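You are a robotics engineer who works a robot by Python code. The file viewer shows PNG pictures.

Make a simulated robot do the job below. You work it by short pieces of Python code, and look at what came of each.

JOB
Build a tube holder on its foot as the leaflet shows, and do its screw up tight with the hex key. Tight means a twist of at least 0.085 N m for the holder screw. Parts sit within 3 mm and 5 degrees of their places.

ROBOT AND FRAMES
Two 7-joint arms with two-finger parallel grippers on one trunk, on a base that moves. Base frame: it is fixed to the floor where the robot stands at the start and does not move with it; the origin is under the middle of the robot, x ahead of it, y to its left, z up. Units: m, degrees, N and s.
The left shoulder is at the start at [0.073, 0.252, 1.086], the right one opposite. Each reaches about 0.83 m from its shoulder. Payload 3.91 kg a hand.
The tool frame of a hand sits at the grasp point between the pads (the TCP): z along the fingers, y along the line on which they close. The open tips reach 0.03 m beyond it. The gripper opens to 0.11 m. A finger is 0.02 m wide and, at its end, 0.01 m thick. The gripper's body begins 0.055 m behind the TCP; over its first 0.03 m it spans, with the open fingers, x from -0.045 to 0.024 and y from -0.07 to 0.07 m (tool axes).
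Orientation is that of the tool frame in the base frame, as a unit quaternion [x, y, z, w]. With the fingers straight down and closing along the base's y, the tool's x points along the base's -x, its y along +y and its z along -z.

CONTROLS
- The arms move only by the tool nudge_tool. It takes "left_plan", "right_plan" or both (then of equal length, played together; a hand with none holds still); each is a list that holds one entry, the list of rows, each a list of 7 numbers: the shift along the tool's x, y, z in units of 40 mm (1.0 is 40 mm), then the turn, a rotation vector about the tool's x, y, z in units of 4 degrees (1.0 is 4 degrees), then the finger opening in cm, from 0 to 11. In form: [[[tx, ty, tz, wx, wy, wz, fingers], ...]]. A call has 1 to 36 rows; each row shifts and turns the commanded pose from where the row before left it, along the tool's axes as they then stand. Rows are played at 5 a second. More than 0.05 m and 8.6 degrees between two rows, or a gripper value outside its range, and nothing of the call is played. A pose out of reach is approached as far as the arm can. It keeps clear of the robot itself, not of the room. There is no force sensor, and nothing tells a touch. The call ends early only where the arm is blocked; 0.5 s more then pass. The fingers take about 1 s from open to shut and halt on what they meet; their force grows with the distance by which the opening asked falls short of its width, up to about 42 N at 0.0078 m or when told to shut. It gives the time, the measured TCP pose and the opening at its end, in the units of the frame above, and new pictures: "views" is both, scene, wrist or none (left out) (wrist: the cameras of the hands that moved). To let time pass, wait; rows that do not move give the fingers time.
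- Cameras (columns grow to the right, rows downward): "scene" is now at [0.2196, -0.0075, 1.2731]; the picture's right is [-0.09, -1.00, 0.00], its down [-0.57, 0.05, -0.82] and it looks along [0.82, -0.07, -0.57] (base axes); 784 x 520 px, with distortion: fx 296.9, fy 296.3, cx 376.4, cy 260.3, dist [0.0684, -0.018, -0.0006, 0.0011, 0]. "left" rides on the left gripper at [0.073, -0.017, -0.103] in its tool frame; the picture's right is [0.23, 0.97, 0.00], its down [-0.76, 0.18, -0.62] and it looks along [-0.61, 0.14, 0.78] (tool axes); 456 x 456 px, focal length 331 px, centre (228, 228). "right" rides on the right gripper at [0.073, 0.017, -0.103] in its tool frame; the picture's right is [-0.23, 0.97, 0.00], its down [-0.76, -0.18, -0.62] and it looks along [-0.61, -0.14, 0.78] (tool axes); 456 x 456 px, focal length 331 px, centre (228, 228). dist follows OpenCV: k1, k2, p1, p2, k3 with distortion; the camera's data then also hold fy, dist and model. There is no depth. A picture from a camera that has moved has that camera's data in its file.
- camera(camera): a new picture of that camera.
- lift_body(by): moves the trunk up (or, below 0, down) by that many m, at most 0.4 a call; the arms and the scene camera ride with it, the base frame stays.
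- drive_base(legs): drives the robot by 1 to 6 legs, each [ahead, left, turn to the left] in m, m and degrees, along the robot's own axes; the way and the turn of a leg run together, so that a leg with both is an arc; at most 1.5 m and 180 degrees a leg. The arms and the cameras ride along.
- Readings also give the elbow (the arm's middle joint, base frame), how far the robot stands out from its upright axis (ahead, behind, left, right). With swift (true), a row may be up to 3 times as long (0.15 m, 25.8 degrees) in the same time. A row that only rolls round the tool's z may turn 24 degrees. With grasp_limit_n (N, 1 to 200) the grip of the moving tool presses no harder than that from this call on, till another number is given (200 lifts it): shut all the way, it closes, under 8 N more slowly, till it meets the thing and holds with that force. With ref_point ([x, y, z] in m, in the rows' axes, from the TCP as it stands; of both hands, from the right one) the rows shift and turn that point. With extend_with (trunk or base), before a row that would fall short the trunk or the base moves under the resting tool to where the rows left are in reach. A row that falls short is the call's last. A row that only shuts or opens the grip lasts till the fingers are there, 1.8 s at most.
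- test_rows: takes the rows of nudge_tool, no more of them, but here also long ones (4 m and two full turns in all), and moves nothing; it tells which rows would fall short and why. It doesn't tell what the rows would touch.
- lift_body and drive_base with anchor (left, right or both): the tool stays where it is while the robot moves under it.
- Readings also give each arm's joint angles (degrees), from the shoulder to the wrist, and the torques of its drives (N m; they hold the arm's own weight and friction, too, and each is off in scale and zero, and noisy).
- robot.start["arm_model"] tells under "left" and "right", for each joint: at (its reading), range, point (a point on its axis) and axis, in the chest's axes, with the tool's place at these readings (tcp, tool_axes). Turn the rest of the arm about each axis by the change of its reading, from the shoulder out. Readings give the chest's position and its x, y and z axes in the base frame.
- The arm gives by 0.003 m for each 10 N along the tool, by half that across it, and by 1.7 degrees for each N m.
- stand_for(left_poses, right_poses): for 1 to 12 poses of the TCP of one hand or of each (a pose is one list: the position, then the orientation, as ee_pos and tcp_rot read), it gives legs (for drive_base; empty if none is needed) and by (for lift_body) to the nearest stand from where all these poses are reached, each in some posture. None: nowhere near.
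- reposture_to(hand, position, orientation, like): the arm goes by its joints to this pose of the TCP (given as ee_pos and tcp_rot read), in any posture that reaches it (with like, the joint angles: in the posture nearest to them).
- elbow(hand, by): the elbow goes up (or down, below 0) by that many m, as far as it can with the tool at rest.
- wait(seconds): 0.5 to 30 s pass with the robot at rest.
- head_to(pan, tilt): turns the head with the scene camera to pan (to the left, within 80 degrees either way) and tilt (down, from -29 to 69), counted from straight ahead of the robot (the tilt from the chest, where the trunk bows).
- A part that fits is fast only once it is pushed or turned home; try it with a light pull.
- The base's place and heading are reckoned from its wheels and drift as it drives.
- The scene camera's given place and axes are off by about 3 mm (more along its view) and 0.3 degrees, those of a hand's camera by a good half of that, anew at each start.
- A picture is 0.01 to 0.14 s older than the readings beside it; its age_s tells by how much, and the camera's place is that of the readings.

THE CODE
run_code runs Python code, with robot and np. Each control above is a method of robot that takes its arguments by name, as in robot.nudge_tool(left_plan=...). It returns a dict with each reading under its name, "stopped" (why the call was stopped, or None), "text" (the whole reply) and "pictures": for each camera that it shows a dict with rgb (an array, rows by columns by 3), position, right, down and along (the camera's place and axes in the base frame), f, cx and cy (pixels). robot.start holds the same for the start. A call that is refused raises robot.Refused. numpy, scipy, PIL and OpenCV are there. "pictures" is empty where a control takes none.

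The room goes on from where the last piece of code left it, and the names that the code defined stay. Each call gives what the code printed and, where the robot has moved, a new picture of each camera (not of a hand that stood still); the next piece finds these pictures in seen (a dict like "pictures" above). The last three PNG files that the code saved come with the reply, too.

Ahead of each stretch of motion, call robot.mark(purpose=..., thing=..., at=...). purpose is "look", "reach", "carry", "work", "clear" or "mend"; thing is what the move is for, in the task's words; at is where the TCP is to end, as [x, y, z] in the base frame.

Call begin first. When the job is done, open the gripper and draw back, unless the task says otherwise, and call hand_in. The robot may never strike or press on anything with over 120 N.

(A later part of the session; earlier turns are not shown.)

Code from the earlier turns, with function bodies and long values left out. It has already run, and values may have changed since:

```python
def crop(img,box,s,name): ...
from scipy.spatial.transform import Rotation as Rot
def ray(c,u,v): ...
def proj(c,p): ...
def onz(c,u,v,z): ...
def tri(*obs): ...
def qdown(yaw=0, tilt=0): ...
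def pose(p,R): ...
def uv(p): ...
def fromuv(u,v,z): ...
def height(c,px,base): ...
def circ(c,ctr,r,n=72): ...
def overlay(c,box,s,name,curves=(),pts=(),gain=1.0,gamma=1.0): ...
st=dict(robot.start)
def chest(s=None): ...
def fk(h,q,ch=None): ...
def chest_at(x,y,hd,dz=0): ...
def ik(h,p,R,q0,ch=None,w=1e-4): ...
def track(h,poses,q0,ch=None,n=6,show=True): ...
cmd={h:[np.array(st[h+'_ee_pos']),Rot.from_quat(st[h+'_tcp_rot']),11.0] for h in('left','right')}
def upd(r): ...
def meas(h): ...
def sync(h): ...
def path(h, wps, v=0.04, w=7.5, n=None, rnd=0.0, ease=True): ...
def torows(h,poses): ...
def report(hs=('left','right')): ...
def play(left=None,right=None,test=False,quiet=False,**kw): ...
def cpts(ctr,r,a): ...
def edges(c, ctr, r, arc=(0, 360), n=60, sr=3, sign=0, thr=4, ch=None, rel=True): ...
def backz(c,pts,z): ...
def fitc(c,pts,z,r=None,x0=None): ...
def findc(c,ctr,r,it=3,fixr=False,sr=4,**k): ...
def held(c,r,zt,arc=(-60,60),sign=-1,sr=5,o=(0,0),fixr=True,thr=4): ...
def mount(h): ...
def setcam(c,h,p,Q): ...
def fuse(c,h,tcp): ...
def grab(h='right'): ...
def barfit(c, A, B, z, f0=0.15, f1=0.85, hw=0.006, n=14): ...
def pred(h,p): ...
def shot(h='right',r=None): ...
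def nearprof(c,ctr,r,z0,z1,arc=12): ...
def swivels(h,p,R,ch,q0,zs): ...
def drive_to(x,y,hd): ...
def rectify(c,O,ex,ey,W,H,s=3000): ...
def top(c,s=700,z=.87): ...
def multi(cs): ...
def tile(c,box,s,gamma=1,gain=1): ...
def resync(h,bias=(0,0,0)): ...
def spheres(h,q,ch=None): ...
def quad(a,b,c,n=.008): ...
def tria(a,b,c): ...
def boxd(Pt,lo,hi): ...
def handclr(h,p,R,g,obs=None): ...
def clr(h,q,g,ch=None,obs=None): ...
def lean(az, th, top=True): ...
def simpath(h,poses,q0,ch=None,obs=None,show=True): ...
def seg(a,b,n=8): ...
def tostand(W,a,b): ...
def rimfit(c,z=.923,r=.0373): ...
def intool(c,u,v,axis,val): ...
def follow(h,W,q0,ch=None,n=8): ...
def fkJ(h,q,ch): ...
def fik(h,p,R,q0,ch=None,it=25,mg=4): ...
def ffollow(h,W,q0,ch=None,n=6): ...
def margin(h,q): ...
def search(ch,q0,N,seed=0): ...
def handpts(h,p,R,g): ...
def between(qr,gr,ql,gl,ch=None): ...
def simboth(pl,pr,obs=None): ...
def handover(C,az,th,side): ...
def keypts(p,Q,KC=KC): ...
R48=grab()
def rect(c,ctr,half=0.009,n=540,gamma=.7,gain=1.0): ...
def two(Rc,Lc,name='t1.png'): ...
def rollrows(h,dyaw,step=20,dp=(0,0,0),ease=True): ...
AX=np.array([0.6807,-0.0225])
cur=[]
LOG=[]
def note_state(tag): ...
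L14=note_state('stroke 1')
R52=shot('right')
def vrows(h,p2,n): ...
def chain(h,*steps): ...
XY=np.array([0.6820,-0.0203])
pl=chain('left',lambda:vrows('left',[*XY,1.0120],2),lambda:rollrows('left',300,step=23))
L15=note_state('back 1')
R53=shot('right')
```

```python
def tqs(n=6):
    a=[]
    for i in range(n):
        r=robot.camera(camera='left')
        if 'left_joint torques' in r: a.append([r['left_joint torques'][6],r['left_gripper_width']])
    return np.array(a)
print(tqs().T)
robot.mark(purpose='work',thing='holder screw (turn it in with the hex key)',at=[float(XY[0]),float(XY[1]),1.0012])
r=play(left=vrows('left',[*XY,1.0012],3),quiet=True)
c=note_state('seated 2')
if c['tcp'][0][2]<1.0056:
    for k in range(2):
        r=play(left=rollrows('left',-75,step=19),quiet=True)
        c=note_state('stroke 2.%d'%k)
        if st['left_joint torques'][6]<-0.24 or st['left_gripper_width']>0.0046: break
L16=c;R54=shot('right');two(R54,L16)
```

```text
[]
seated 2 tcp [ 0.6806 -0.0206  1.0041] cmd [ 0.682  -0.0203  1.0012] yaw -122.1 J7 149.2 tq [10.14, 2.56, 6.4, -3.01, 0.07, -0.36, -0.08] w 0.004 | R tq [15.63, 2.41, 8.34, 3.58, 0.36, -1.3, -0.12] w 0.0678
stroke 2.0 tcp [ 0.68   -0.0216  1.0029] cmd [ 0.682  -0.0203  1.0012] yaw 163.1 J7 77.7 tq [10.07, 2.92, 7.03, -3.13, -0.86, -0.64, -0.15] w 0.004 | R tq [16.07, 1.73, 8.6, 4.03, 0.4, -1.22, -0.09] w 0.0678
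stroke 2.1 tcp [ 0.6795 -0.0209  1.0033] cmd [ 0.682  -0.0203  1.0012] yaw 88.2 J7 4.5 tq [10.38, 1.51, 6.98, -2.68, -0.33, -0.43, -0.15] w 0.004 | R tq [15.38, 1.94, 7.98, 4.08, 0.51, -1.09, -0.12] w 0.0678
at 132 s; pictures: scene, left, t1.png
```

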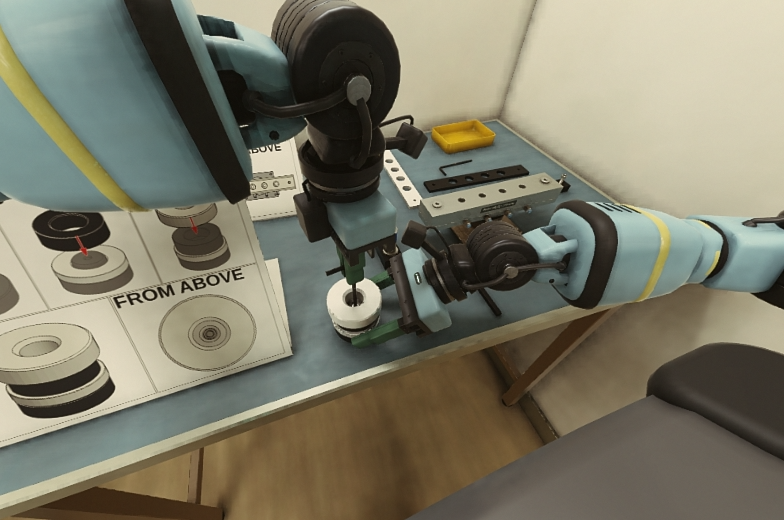

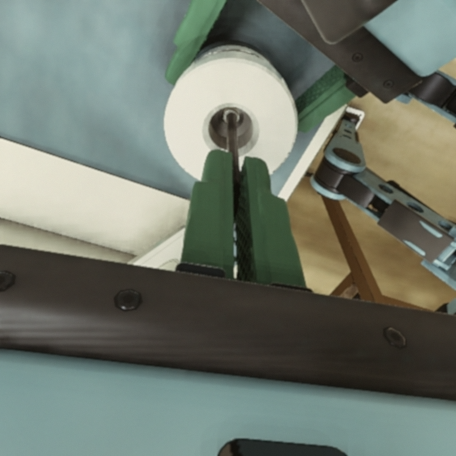

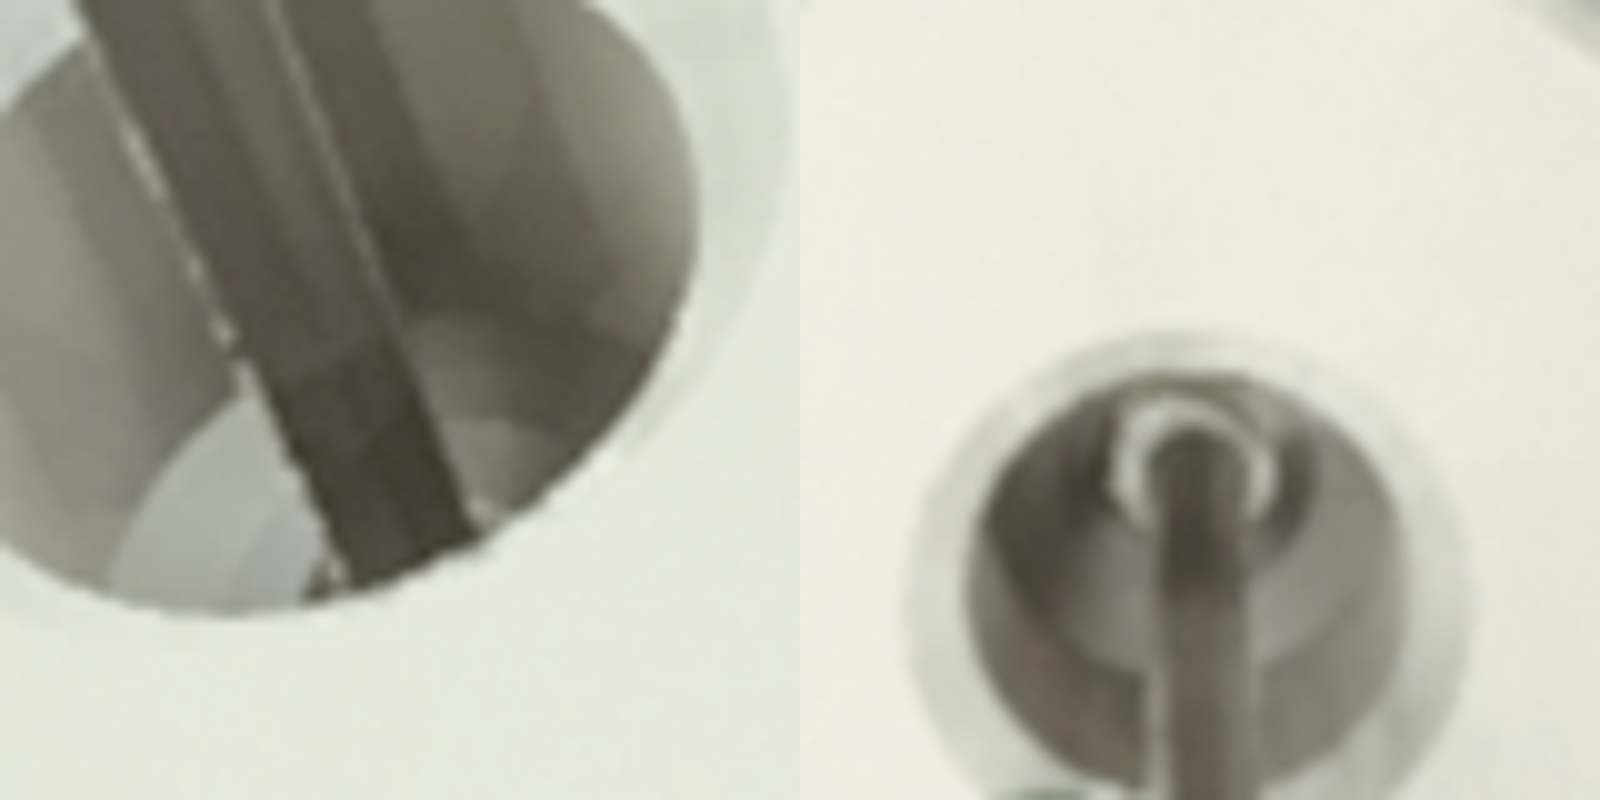

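```python
def stretch(dyaw,dz=0.0,step=19):
    def first():
        p,R,g=cmd['left'];return [(p+[0,0,dz],Rot.from_euler('z',-8,degrees=True)*R,g)]
    if dz: return chain('left',first,lambda:rollrows('left',dyaw+8,step=step,ease=False))
    return rollrows('left',dyaw,step=step)
def home(): return st['left_joint torques'][6]<-0.24 or st['left_gripper_width']>0.0046
robot.mark(purpose='work',thing='holder screw (turn it in with the hex key)',at=[float(XY[0]),float(XY[1]),1.0002])
for k in range(2):
    r=play(left=stretch(-75,dz=-0.001 if k==0 else 0,step=17),quiet=True)
    c=note_state('stroke 2.%d'%(k+2))
    if home(): break
L17=c;R55=shot('right');two(R55,L17)
```

```text
stroke 2.2 tcp [ 0.681  -0.0215  1.0032] cmd [ 0.682  -0.0203  1.0002] yaw 13.3 J7 -69.8 tq [10.44, 1.01, 7.55, -2.48, -0.5, -0.34, -0.13] w 0.004 | R tq [16.38, 2.18, 9.05, 3.93, 0.52, -1.18, -0.04] w 0.0678
stroke 2.3 tcp [ 0.6817 -0.0219  1.0028] cmd [ 0.682  -0.0203  1.0002] yaw -61.8 J7 -144.5 tq [10.04, 1.0, 6.83, -1.71, -0.29, -0.28, -0.16] w 0.004 | R tq [15.79, 2.97, 8.77, 2.97, 0.28, -1.21, -0.13] w 0.0678
at 135 s; pictures: scene, left, t1.png
```

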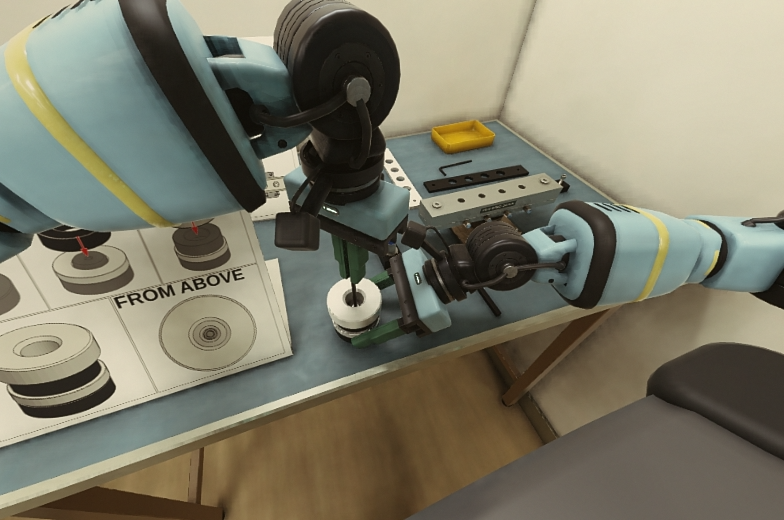

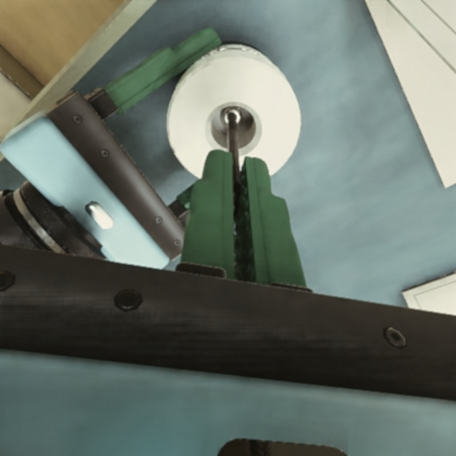

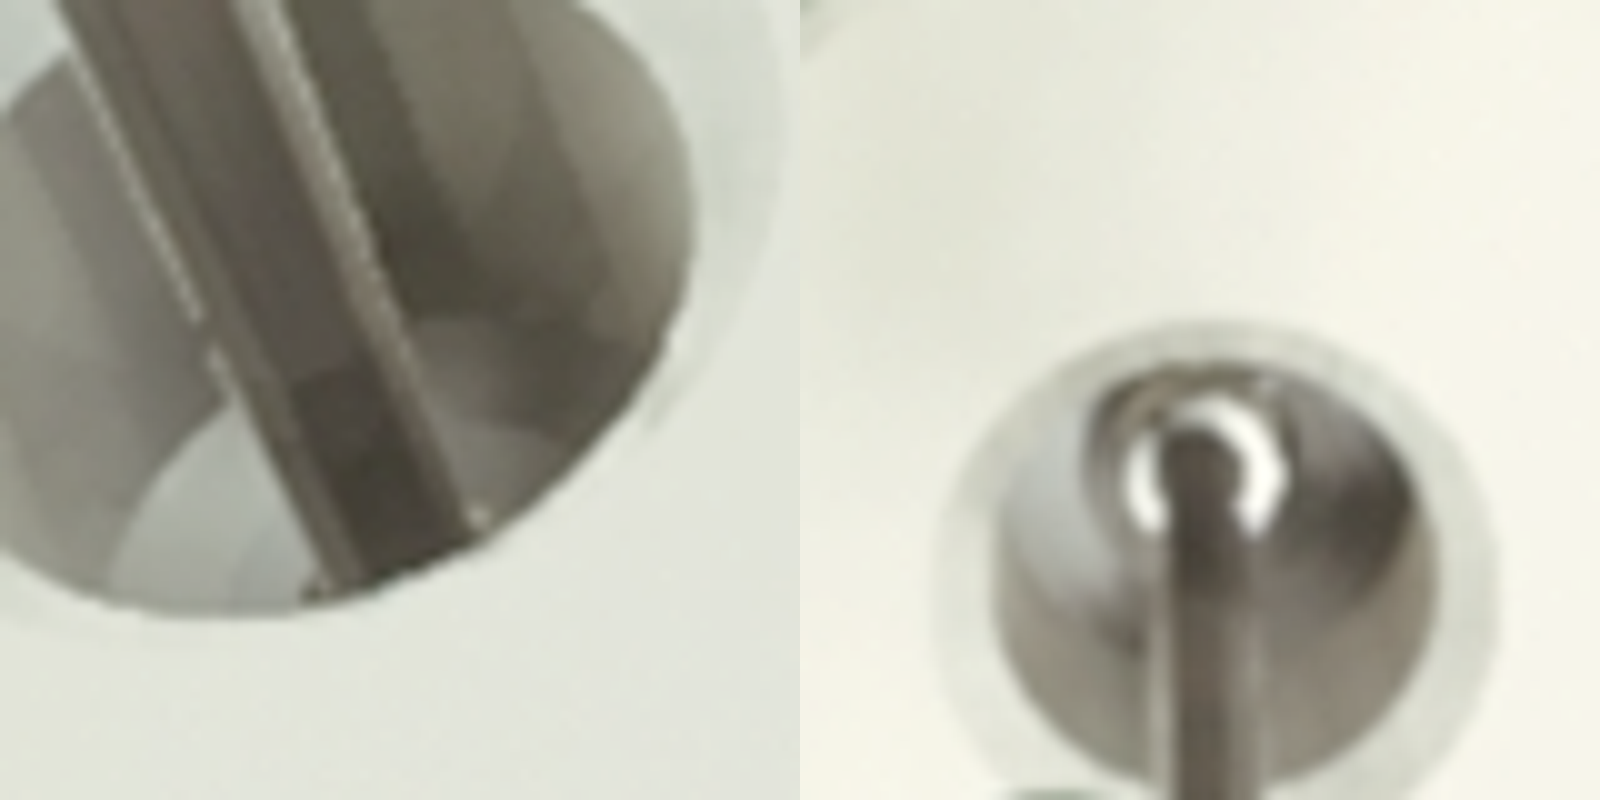

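```python
def reseat(zc):
    # zc: TCP height at which the key bottoms in the socket
    pl=chain('left',lambda:vrows('left',[*XY,zc+0.0070],2),lambda:rollrows('left',300,step=23),lambda:vrows('left',[*XY,zc+0.0070],1),lambda:vrows('left',[*XY,zc-0.0035],3))
    robot.mark(purpose='work',thing='holder screw (lift the hex key, roll back and seat it again)',at=[float(x) for x in pl[-1][0]])
    play(left=pl,quiet=True)
reseat(1.0028)
c=note_state('seated 3')
if c['tcp'][0][2]<1.0040:
    robot.mark(purpose='work',thing='holder screw (turn it in with the hex key)',at=[float(x) for x in cmd['left'][0]])
    for k in range(4):
        r=play(left=stretch(-75),quiet=True)
        c=note_state('stroke 3.%d'%k)
        if home(): break
L18=c;R56=shot('right');two(R56,L18)
```

```text
seated 3 tcp [ 0.6816 -0.0201  1.0031] cmd [ 0.682  -0.0203  0.9993] yaw -122.1 J7 148.7 tq [9.42, 2.26, 4.68, -3.14, -0.27, 0.12, -0.07] w 0.004 | R tq [15.49, 2.79, 8.32, 3.48, 0.34, -1.22, -0.11] w 0.0678
stroke 3.0 tcp [ 0.6791 -0.0215  1.0034] cmd [ 0.682  -0.0203  0.9993] yaw 163.3 J7 77.6 tq [9.4, 1.42, 6.77, -2.92, -0.02, -0.35, -0.14] w 0.004 | R tq [16.27, 2.85, 8.88, 3.99, 0.47, -1.09, -0.16] w 0.0678
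stroke 3.1 tcp [ 0.681  -0.0201  1.0021] cmd [ 0.682  -0.0203  0.9993] yaw 88.4 J7 4.4 tq [9.42, 0.45, 7.03, -2.63, -0.33, -0.95, -0.15] w 0.004 | R tq [15.83, 2.82, 8.67, 4.45, 0.34, -1.22, -0.18] w 0.0678
stroke 3.2 tcp [ 0.6814 -0.0208  1.0018] cmd [ 0.682  -0.0203  0.9993] yaw 13.0 J7 -70.1 tq [8.24, -0.26, 3.84, -1.3, 0.53, 0.18, -0.12] w 0.004 | R tq [15.67, 2.4, 7.48, 4.97, 0.6, -0.81, -0.05] w 0.0679
stroke 3.3 tcp [ 0.6811 -0.0212  1.002 ] cmd [ 0.682  -0.0203  0.9993] yaw -61.9 J7 -144.4 tq [9.94, 0.17, 5.94, -1.83, -0.02, -0.09, -0.15] w 0.004 | R tq [16.21, 2.81, 9.17, 4.11, 0.4, -1.41, -0.15] w 0.0678
at 145 s; pictures: scene, t1.png
```

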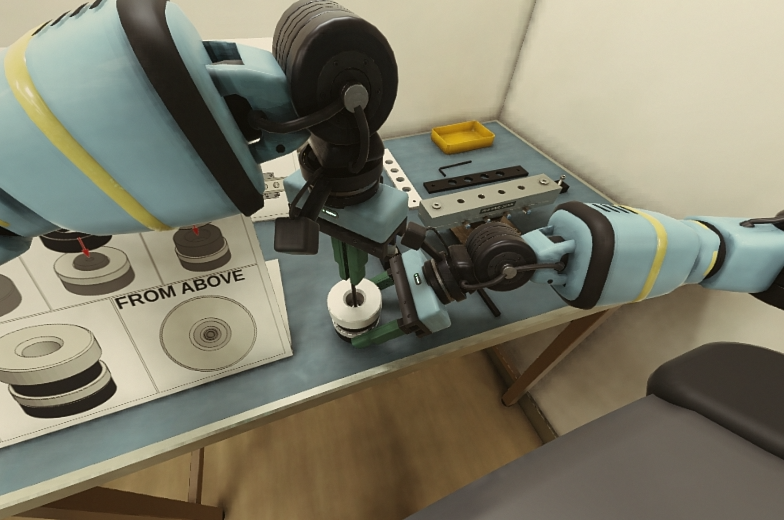

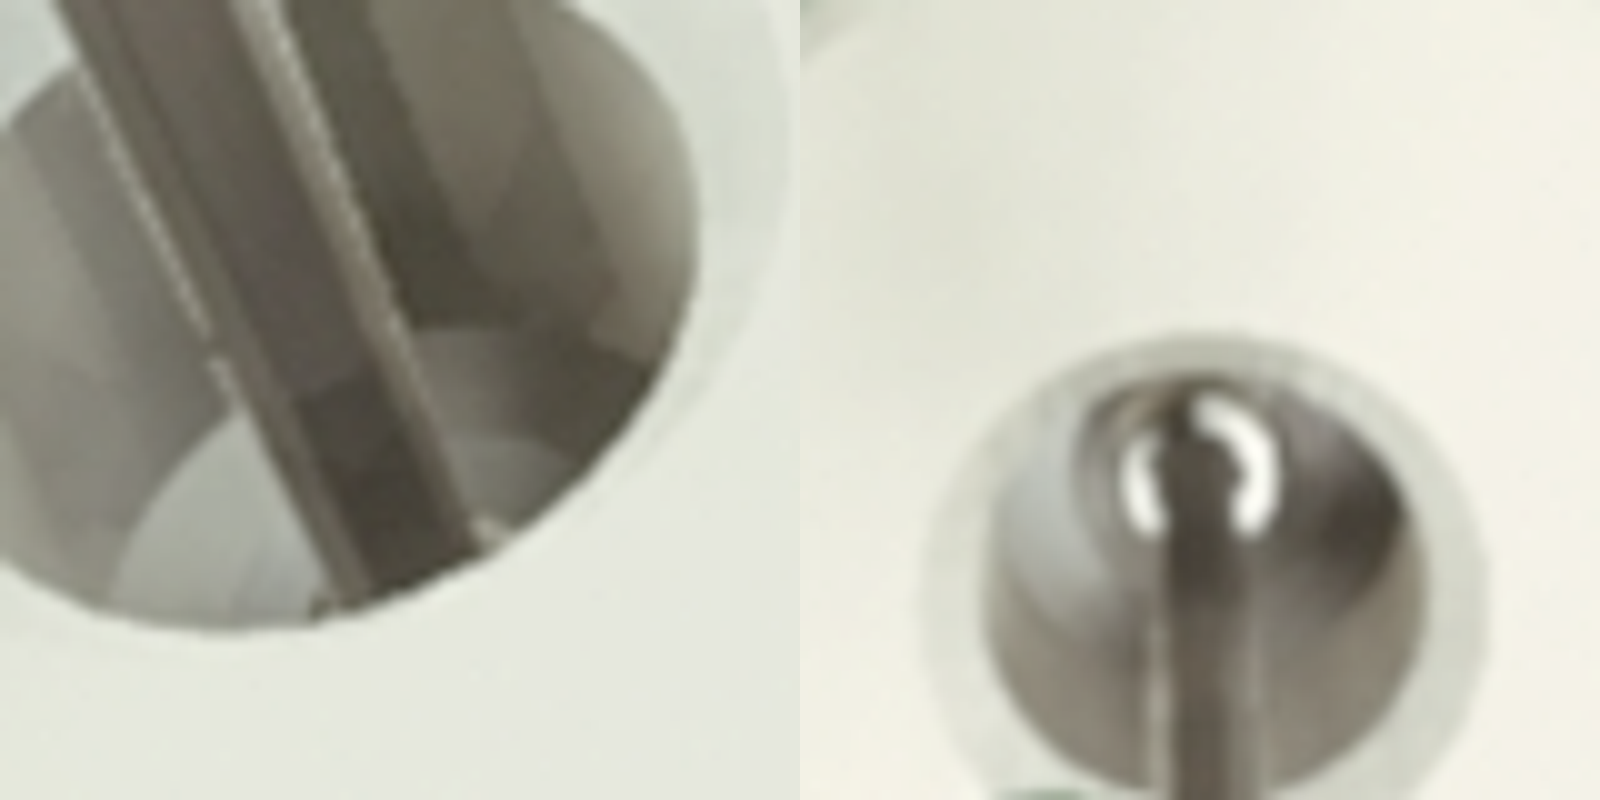

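```python
def capdist(c,show=None):
    t=c['tcp'][0]
    ctr,rr,res,e=findc(c,[t[0]+.000,t[1],0.9228],0.0125,sr=6)
    ctr2,r2,res2,e2=findc(c,[ctr[0],ctr[1],0.924],0.0345,sr=5)
    if show: overlay(c,(150,30,320,200),5,show,curves=[e,e2])
    return ctr,rr,res,ctr2,r2,res2,c['position'][2]
for n in ('L12','L13','L14','L15','L16','L17','L18'):
    try:
        o=capdist(globals()[n],'t1.png' if n=='L18' else None)
        print(n,np.round(o[0],4),'%.5f %.2f'%o[1:3],np.round(o[3],4),'%.5f %.2f'%o[4:6],'camz %.4f'%o[6],'H/r: %.3f %.4f'%((o[6]-.9228)/o[1],(o[6]-.924)/o[4]))
    except Exception as ex: print(n,ex)
```

```text
L12 [ 0.6832 -0.022   0.9228] 0.01272 0.05 [ 0.6871 -0.0234  0.924 ] 0.04187 0.22 camz 1.1117 H/r: 14.855 4.4833
L13 [ 0.6839 -0.021   0.9228] 0.01268 0.06 [ 0.6837 -0.0213  0.924 ] 0.03767 0.11 camz 1.1097 H/r: 14.744 4.9294
L14 [ 0.682  -0.0189  0.9228] 0.01276 0.05 [ 0.6817 -0.021   0.924 ] 0.03613 0.16 camz 1.1074 H/r: 14.471 5.0759
L15 [ 0.6825 -0.0206  0.9228] 0.01270 0.06 [ 0.6835 -0.0149  0.924 ] 0.04178 0.51 camz 1.1142 H/r: 15.066 4.5523
L16 [ 0.6784 -0.0213  0.9228] 0.01274 0.05 [ 0.6762 -0.0213  0.924 ] 0.03565 0.17 camz 1.1060 H/r: 14.377 5.1063
L17 [ 0.6826 -0.0187  0.9228] 0.01277 0.06 [ 0.6825 -0.0195  0.924 ] 0.03572 0.05 camz 1.1064 H/r: 14.381 5.1066
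L18 [ 0.6823 -0.0193  0.9228] 0.01273 0.05 [ 0.6816 -0.02    0.924 ] 0.03518 0.04 camz 1.1050 H/r: 14.309 5.1451
at 145 s; pictures: t1.png
```

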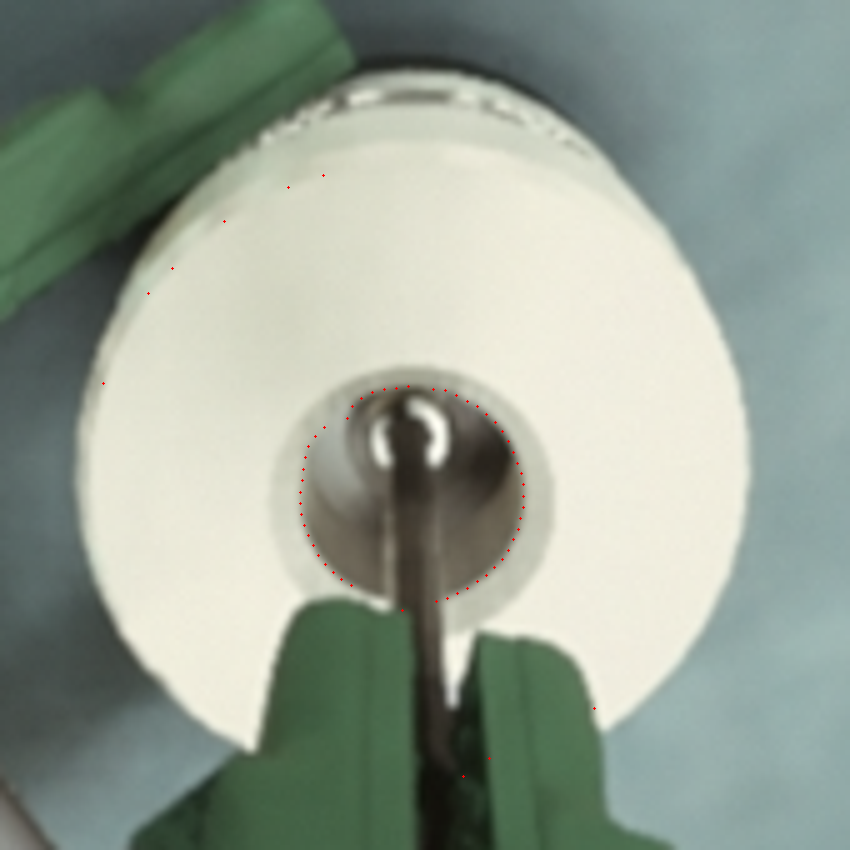

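```python
def capdist(c,show=None):
    t=c['tcp'][0]
    ctr,rr,res,e=findc(c,[t[0],t[1],0.9228],0.0125,sr=6)
    c2=np.array([ctr[0],ctr[1],0.9235]);r2=0.039
    for it in range(3):
        e2=np.r_[edges(c,c2,r2,arc=(60,140),n=40,sr=4 if it==0 else 2,sign=-1),edges(c,c2,r2,arc=(220,300),n=40,sr=4 if it==0 else 2,sign=-1)]
        c2,r2,res2=fitc(c,e2,0.9235,None,x0=c2)
    if show: overlay(c,(150,30,320,200),5,show,curves=[e,e2])
    H=(c['position'][2]-.9235)/r2*0.039
    return H*1e3,(c['position'][2]-.9228)/rr*12.72,r2,res2
for n in ('L12','L13','L14','L15','L16','L17','L18'):
    print(n,np.round(capdist(globals()[n],'t1.png' if n=='L18' else None),4),globals()[n]['tcp'][0][2].round(4))
```

```text
L12 [193.1825 188.9571   0.038    0.0953] 1.0083
L13 [191.7921 187.5431   0.0379   0.0649] 1.0063
L14 [188.6525 184.0701   0.038    0.099 ] 1.0044
L15 [195.9111 191.6377   0.038    0.0936] 1.0111
L16 [187.4324 182.8746   0.038    0.0801] 1.0033
L17 [187.8265 182.928    0.038    0.1034] 1.0028
L18 [186.375  182.0127   0.038    0.0803] 1.002
at 145 s; pictures: t1.png
```

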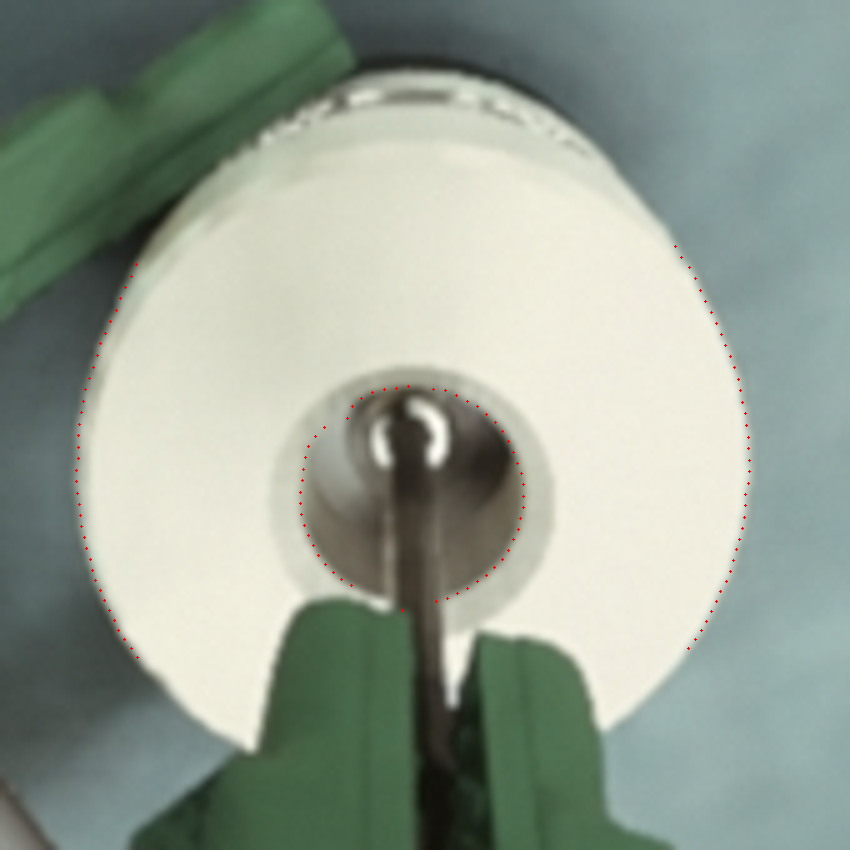

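```python
XY=np.array([0.6816,-0.0206])
reseat(1.0020)
c=note_state('seated 4');print(np.round(capdist(c)[:2],2))
if c['tcp'][0][2]<1.0032:
    robot.mark(purpose='work',thing='holder screw (turn it in with the hex key)',at=[float(x) for x in cmd['left'][0]])
    for k in range(4):
        r=play(left=stretch(-75),quiet=True)
        c=note_state('stroke 4.%d'%k);print(np.round(capdist(c)[:2],2))
        if home(): break
L19=c;R57=shot('right');two(R57,L19)
```

```text
seated 4 tcp [ 0.6807 -0.0206  1.0057] cmd [ 0.6816 -0.0206  0.9985] yaw -121.8 J7 148.1 tq [7.11, 1.61, 3.79, -2.45, -0.01, -0.42, -0.09] w 0.004 | R tq [15.23, 2.48, 8.48, 4.34, 0.39, -1.27, -0.07] w 0.0678
[190.59 186.23]
at 149 s; pictures: scene, left, t1.png
```

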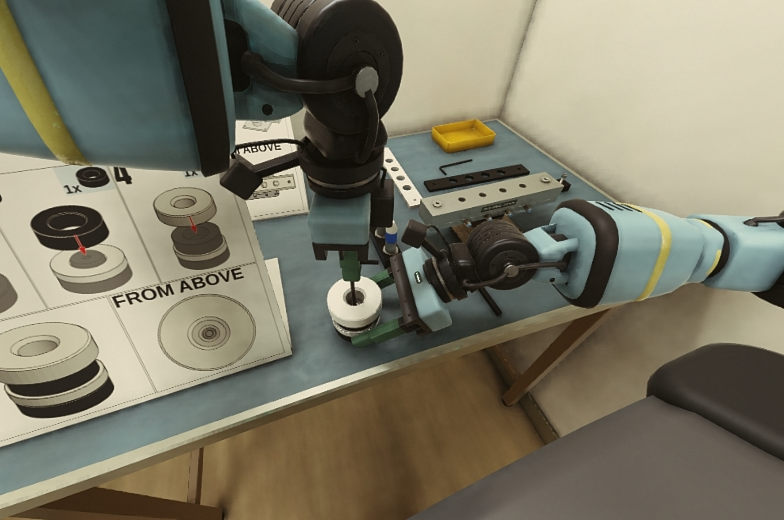

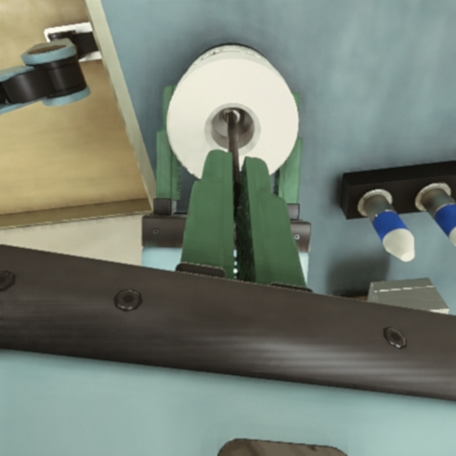

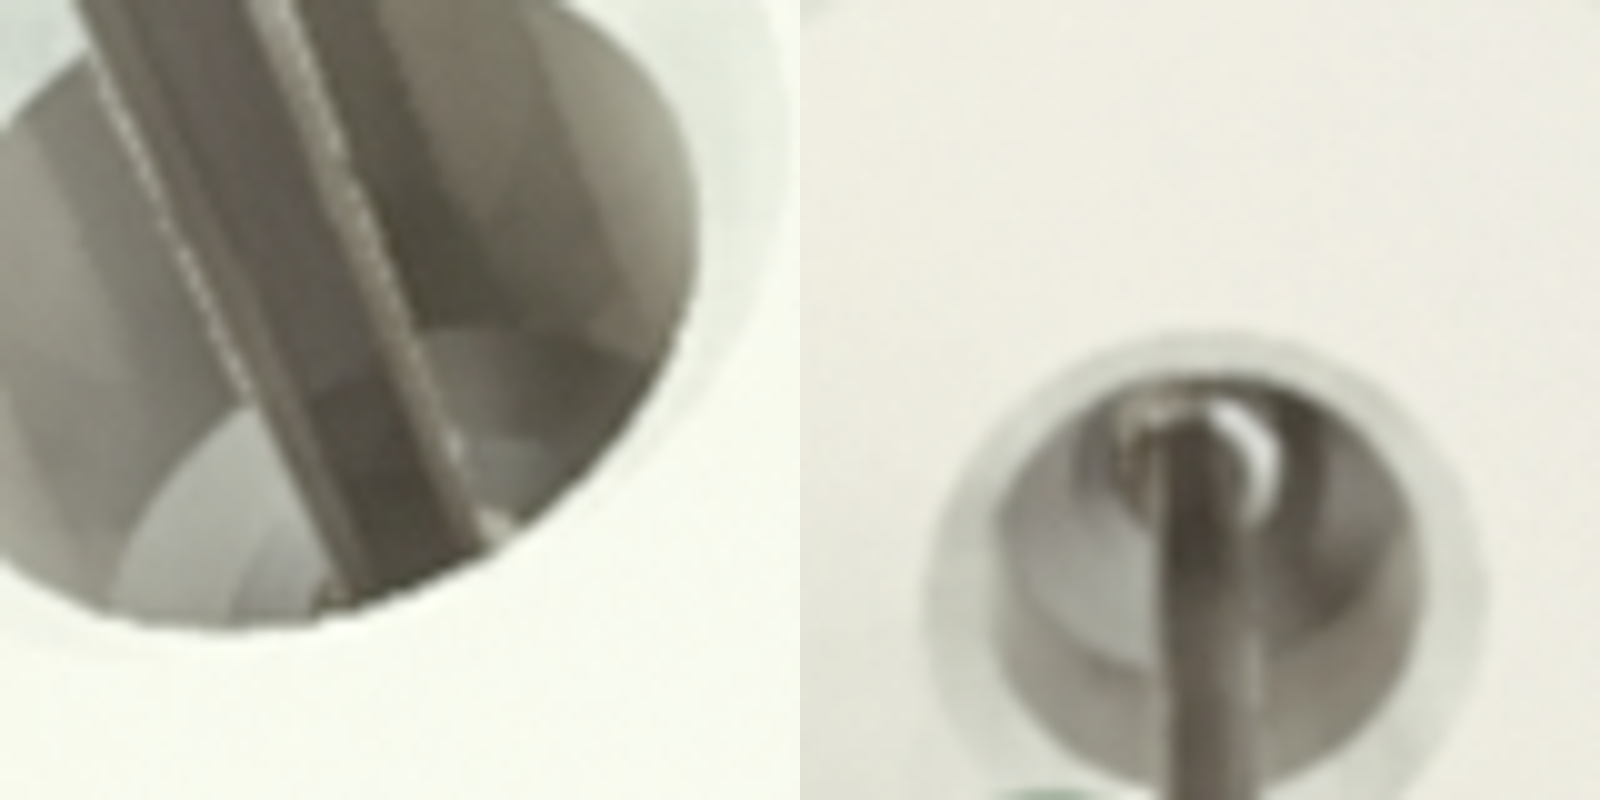

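```python
p,R,g=cmd['left'];Z=lambda a:Rot.from_euler('z',a,degrees=True)*R
pl=[(np.r_[XY+[.0003,.0002],1.0035],Z(2),0),(np.r_[XY+[.0003,.0002],1.0030],Z(7),0),(np.r_[XY+[.0003,.0002],1.0015],Z(7),0),(np.r_[XY,1.0005],Z(2),0),(np.r_[XY,0.9995],Z(-4),0)]
robot.mark(purpose='mend',thing='holder screw (wiggle the hex key into its socket)',at=[float(x) for x in pl[-1][0]])
play(left=pl,quiet=True)
c=note_state('wiggle');print(np.round(capdist(c)[:2],2))
L20=c;R58=shot('right');two(R58,L20)
```

```text
wiggle tcp [ 0.6799 -0.0206  1.006 ] cmd [ 0.6816 -0.0206  0.9995] yaw -125.9 J7 144.7 tq [7.19, 2.0, 3.72, -2.13, -0.1, -0.38, -0.15] w 0.004 | R tq [15.81, 2.44, 8.56, 4.46, 0.53, -1.22, -0.1] w 0.0678
[190.64 186.45]
at 150 s; pictures: scene, left, t1.png
```

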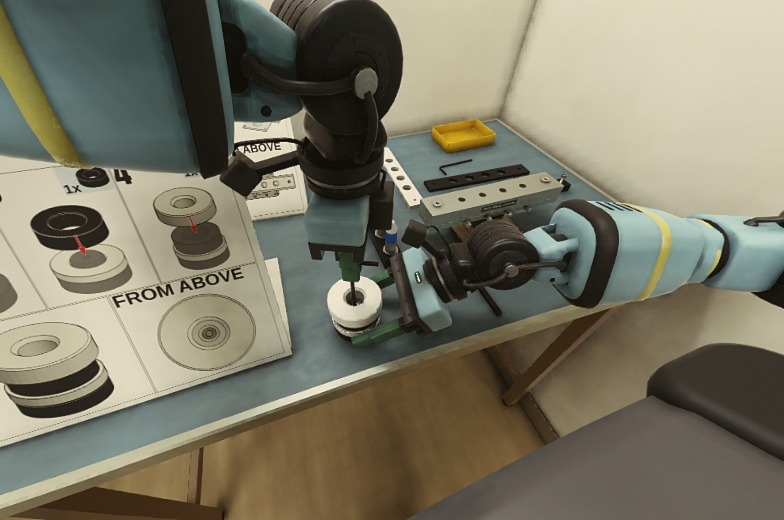

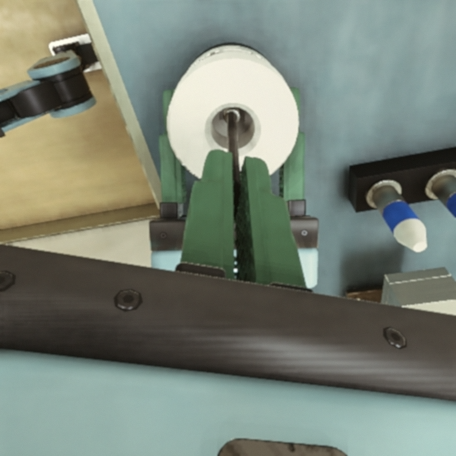

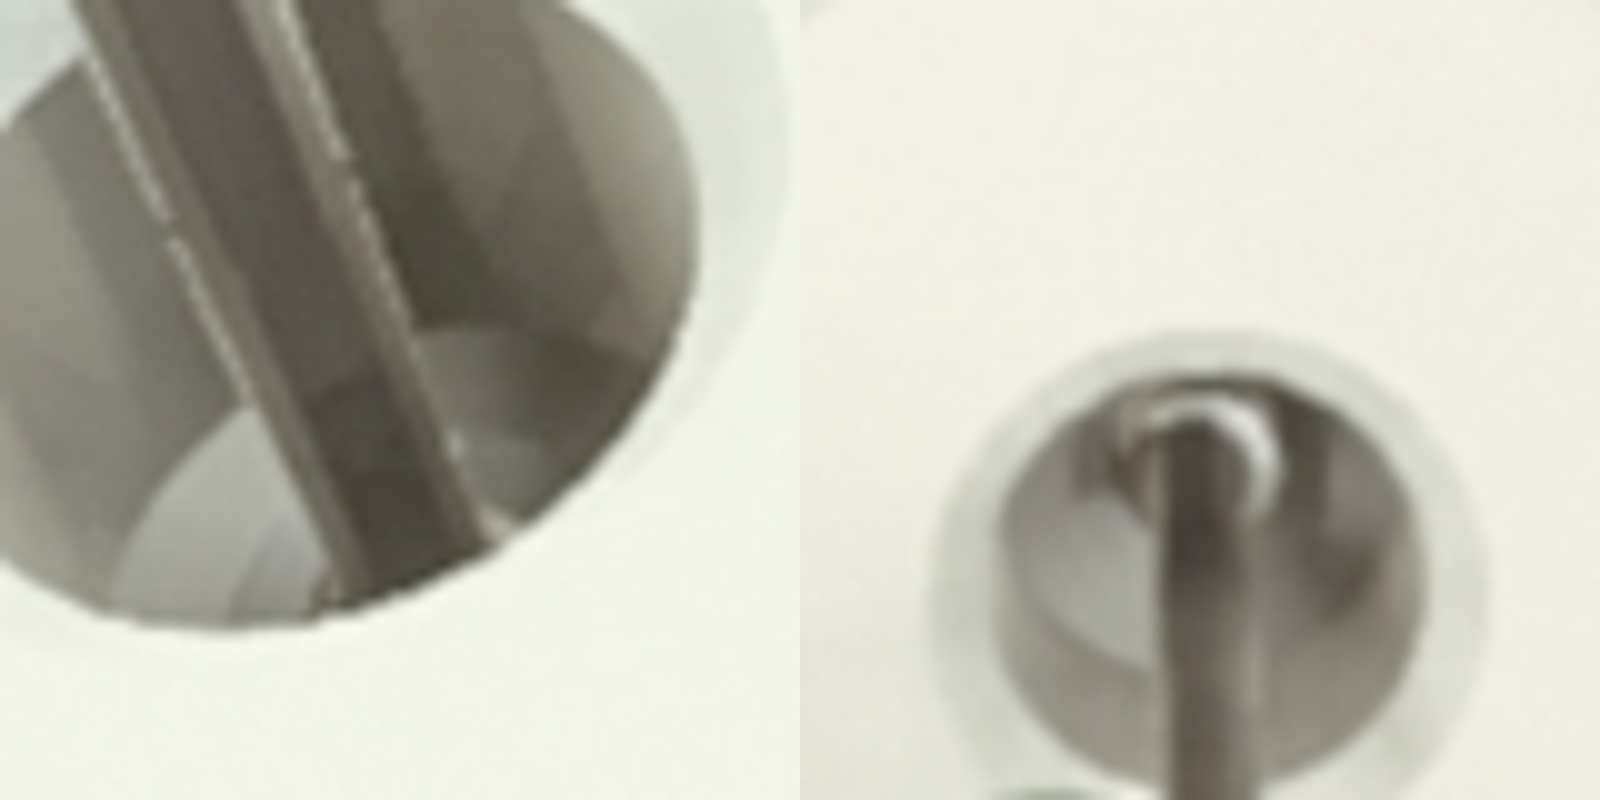

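```python
def boretool(c):
    t,Rt=c['tcp']
    ctr,rr,res,e=findc(c,[t[0],t[1],0.9228],0.0125,sr=6)
    H=capdist(c)[0]/1e3-0.0045   # height of camera over bore rim, from the outline's scale
    o=np.array(c['position']);p=o+(ctr-o)*H/(o[2]-0.9228)
    return Rt.inv().apply(p-t)*1e3
for n in ('L11','L12','L13','L14','L15','L16','L17','L18','L19','L20'):
    c=globals()[n];x=c['tcp'][1].apply([1,0,0]);print(n,'yaw %.0f'%np.degrees(np.arctan2(-x[1],-x[0])),np.round(boretool(c),2),np.round(c['tcp'][0],4))
for n in ('R49','R51','R52','R53','R54','R55','R56','R57','R58'):
    c=globals()[n];print(n,findc(c,[AX[0],AX[1],0.9228],0.0125)[:2],np.round(c['tcp'][0],4))
```

```text
L11 yaw -152 [ 1.94  1.51 93.91] [ 0.6805 -0.0211  1.0165]
L12 yaw -152 [ 1.9   1.51 85.27] [ 0.6809 -0.022   1.0083]
L13 yaw -152 [ 1.61  1.36 83.89] [ 0.6816 -0.0209  1.0063]
L14 yaw -62 [ 1.82  1.97 81.12] [ 0.681  -0.021   1.0044]
L15 yaw -122 [ 1.12  2.04 88.34] [ 0.6804 -0.0204  1.0111]
L16 yaw 88 [ 1.    0.98 80.16] [ 0.6795 -0.0209  1.0033]
L17 yaw -62 [ 1.99  2.23 79.74] [ 0.6817 -0.0219  1.0028]
L18 yaw -62 [ 1.47  1.74 78.89] [ 0.6811 -0.0212  1.002 ]
L19 yaw -122 [ 0.38  2.12 82.68] [ 0.6807 -0.0206  1.0057]
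L20 yaw -126 [ 0.43  2.26 82.74] [ 0.6799 -0.0206  1.006 ]
R49 (array([ 0.6807, -0.0225,  0.9228]), np.float64(0.012482748614516263)) [ 0.6733 -0.0399  0.887 ]
R51 (array([ 0.6806, -0.0224,  0.9228]), np.float64(0.012511136010733132)) [ 0.6732 -0.0398  0.8871]
R52 (array([ 0.6805, -0.0225,  0.9228]), np.float64(0.012484770566729139)) [ 0.6731 -0.0398  0.887 ]
R53 (array([ 0.68  , -0.0221,  0.9228]), np.float64(0.012543885653571932)) [ 0.6724 -0.0396  0.8872]
R54 (array([ 0.6806, -0.0214,  0.9228]), np.float64(0.012696217894302432)) [ 0.673  -0.0395  0.888 ]
R55 (array([ 0.6803, -0.0212,  0.9228]), np.float64(0.012676413377265019)) [ 0.6729 -0.039   0.8878]
R56 (array([ 0.68  , -0.0219,  0.9228]), np.float64(0.012647792998964484)) [ 0.6726 -0.0393  0.8878]
R57 (array([ 0.6806, -0.0232,  0.9228]), np.float64(0.012548330875690504)) [ 0.6734 -0.04    0.8872]
R58 (array([ 0.6805, -0.0233,  0.9228]), np.float64(0.012525861161873951)) [ 0.6733 -0.04    0.8871]
at 150 s; pictures: none, as the robot has not moved
```

```python
XY=np.array([0.6815,-0.0219]);R=qdown(238)
pl=[(np.r_[cmd['left'][0][:2],1.0050],cmd['left'][1],0),(np.r_[XY,1.0075],R,0),(np.r_[XY,1.0075],R,0),(np.r_[XY,1.0045],R,0),(np.r_[XY,1.0015],R,0),(np.r_[XY,0.9992],R,0)]
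robot.mark(purpose='mend',thing='holder screw (seat the hex key again)',at=[float(x) for x in pl[-1][0]])
play(left=pl,quiet=True)
c=note_state('reseat');print(np.round(capdist(c)[:2],2),np.round(boretool(c),2))
L21=c;R59=shot('right');two(R59,L21)
```

```text
reseat tcp [ 0.6809 -0.0221  1.0019] cmd [ 0.6815 -0.0219  0.9992] yaw -121.7 J7 148.4 tq [8.78, 2.33, 5.42, -3.52, -0.21, -0.14, -0.12] w 0.004 | R tq [15.16, 2.4, 8.72, 3.87, 0.36, -1.24, -0.1] w 0.0678
[186.75 182.61] [ 1.91  1.69 78.67]
at 152 s; pictures: scene, left, t1.png
```

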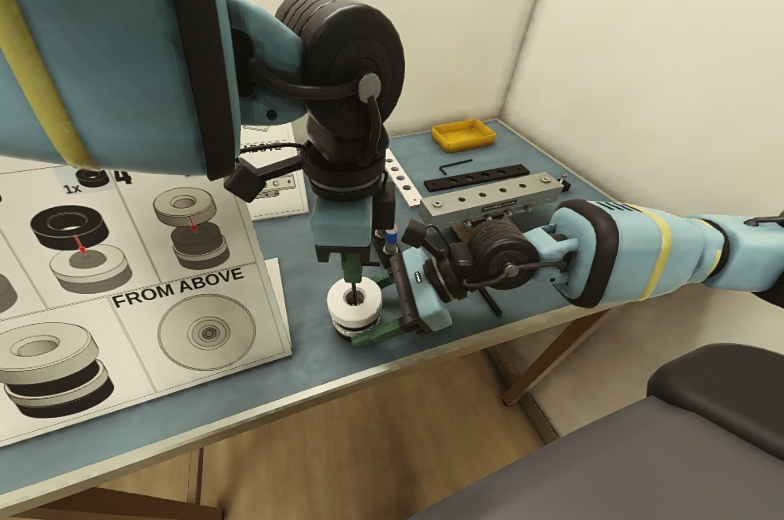

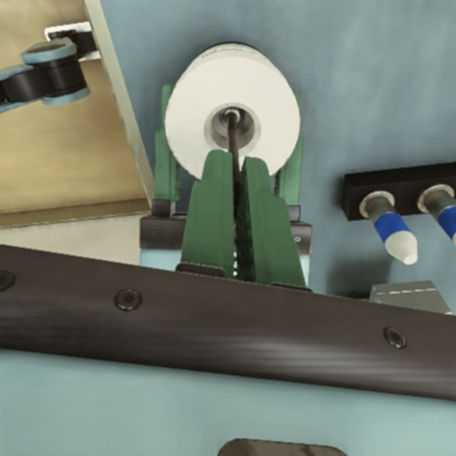

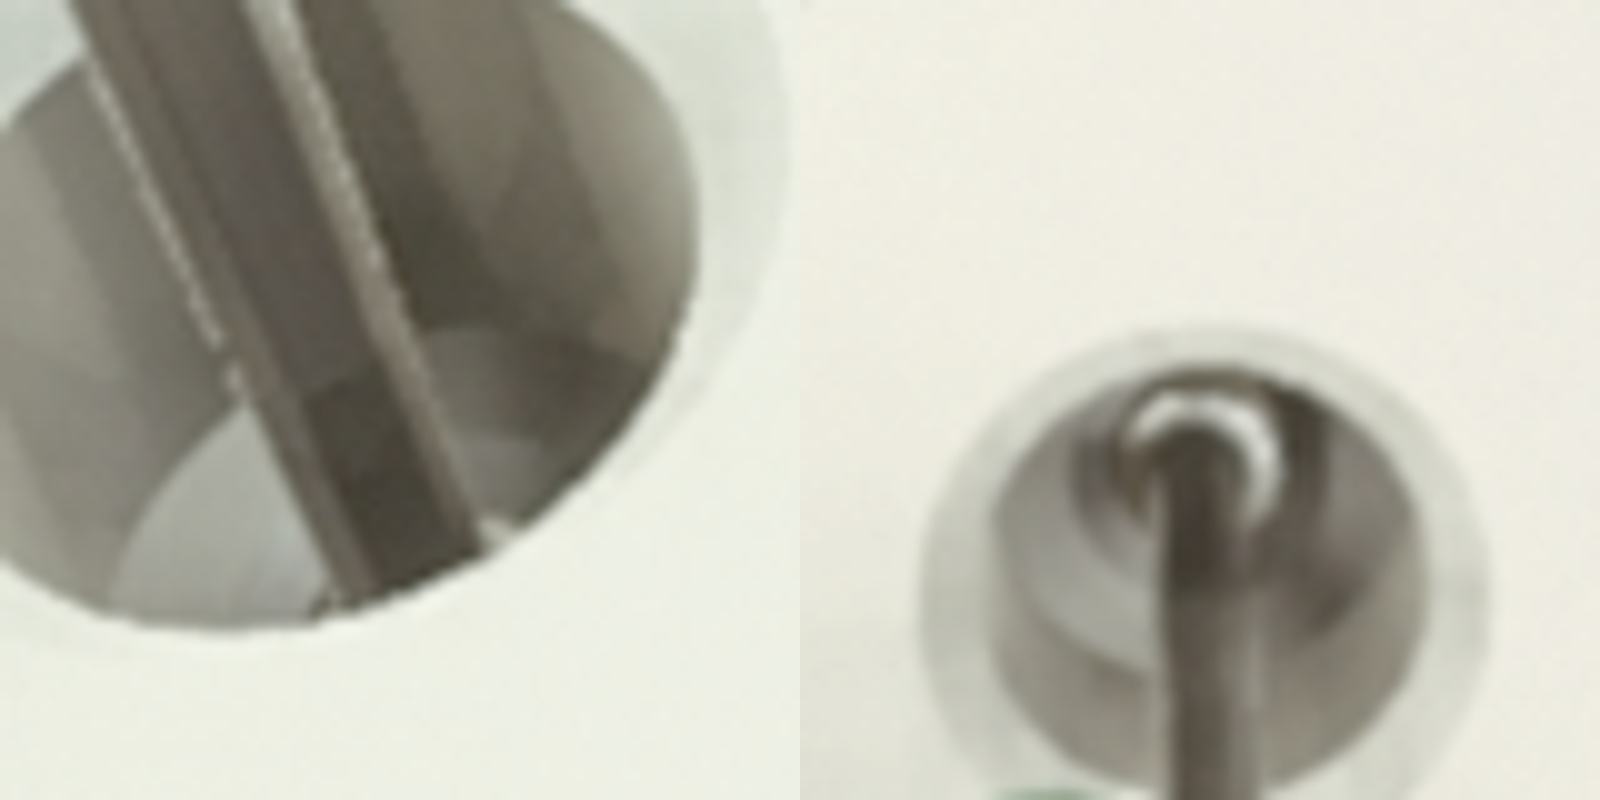

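```python
robot.mark(purpose='work',thing='holder screw (turn it in with the hex key)',at=[float(x) for x in cmd['left'][0]])
for k in range(4):
    r=play(left=stretch(-75),quiet=True)
    c=note_state('stroke 4.%d'%k);print(np.round(capdist(c)[:2],2),np.round(boretool(c),2))
    if home(): break
L22=c;R60=shot('right');two(R60,L22)
```

```text
stroke 4.0 tcp [ 0.6799 -0.0222  1.0022] cmd [ 0.6815 -0.0219  0.9992] yaw 163.2 J7 77.0 tq [9.43, 2.72, 6.53, -2.95, -0.33, -0.24, -0.13] w 0.004 | R tq [16.1, 2.09, 8.41, 3.84, 0.55, -1.22, -0.22] w 0.0678
[186.45 181.78] [ 1.97  1.01 78.77]
stroke 4.1 tcp [ 0.6809 -0.0218  1.0016] cmd [ 0.6815 -0.0219  0.9992] yaw 88.4 J7 3.9 tq [10.2, 1.67, 7.31, -2.94, -0.45, -0.31, -0.13] w 0.004 | R tq [16.13, 1.92, 8.23, 4.64, 0.52, -0.97, -0.12] w 0.0678
[185.68 180.84] [ 1.37  1.35 78.58]
stroke 4.2 tcp [ 0.6812 -0.0209  1.0019] cmd [ 0.6815 -0.0219  0.9992] yaw 13.3 J7 -69.6 tq [10.34, 0.3, 7.59, -1.79, 0.67, -0.55, -0.16] w 0.004 | R tq [15.48, 2.05, 8.59, 4.11, 0.37, -1.36, -0.11] w 0.0678
[185.95 181.42] [ 1.19  1.52 78.41]
stroke 4.3 tcp [ 0.6811 -0.0236  1.0014] cmd [ 0.6815 -0.0219  0.9992] yaw -62.0 J7 -144.5 tq [9.42, 0.0, 6.66, -1.7, 0.3, -0.22, -0.14] w 0.004 | R tq [16.16, 1.69, 8.6, 3.98, 0.4, -1.41, -0.1] w 0.0678
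[186.03 181.62] [ 1.51  2.25 78.23]
at 157 s; pictures: scene, left, t1.png
```

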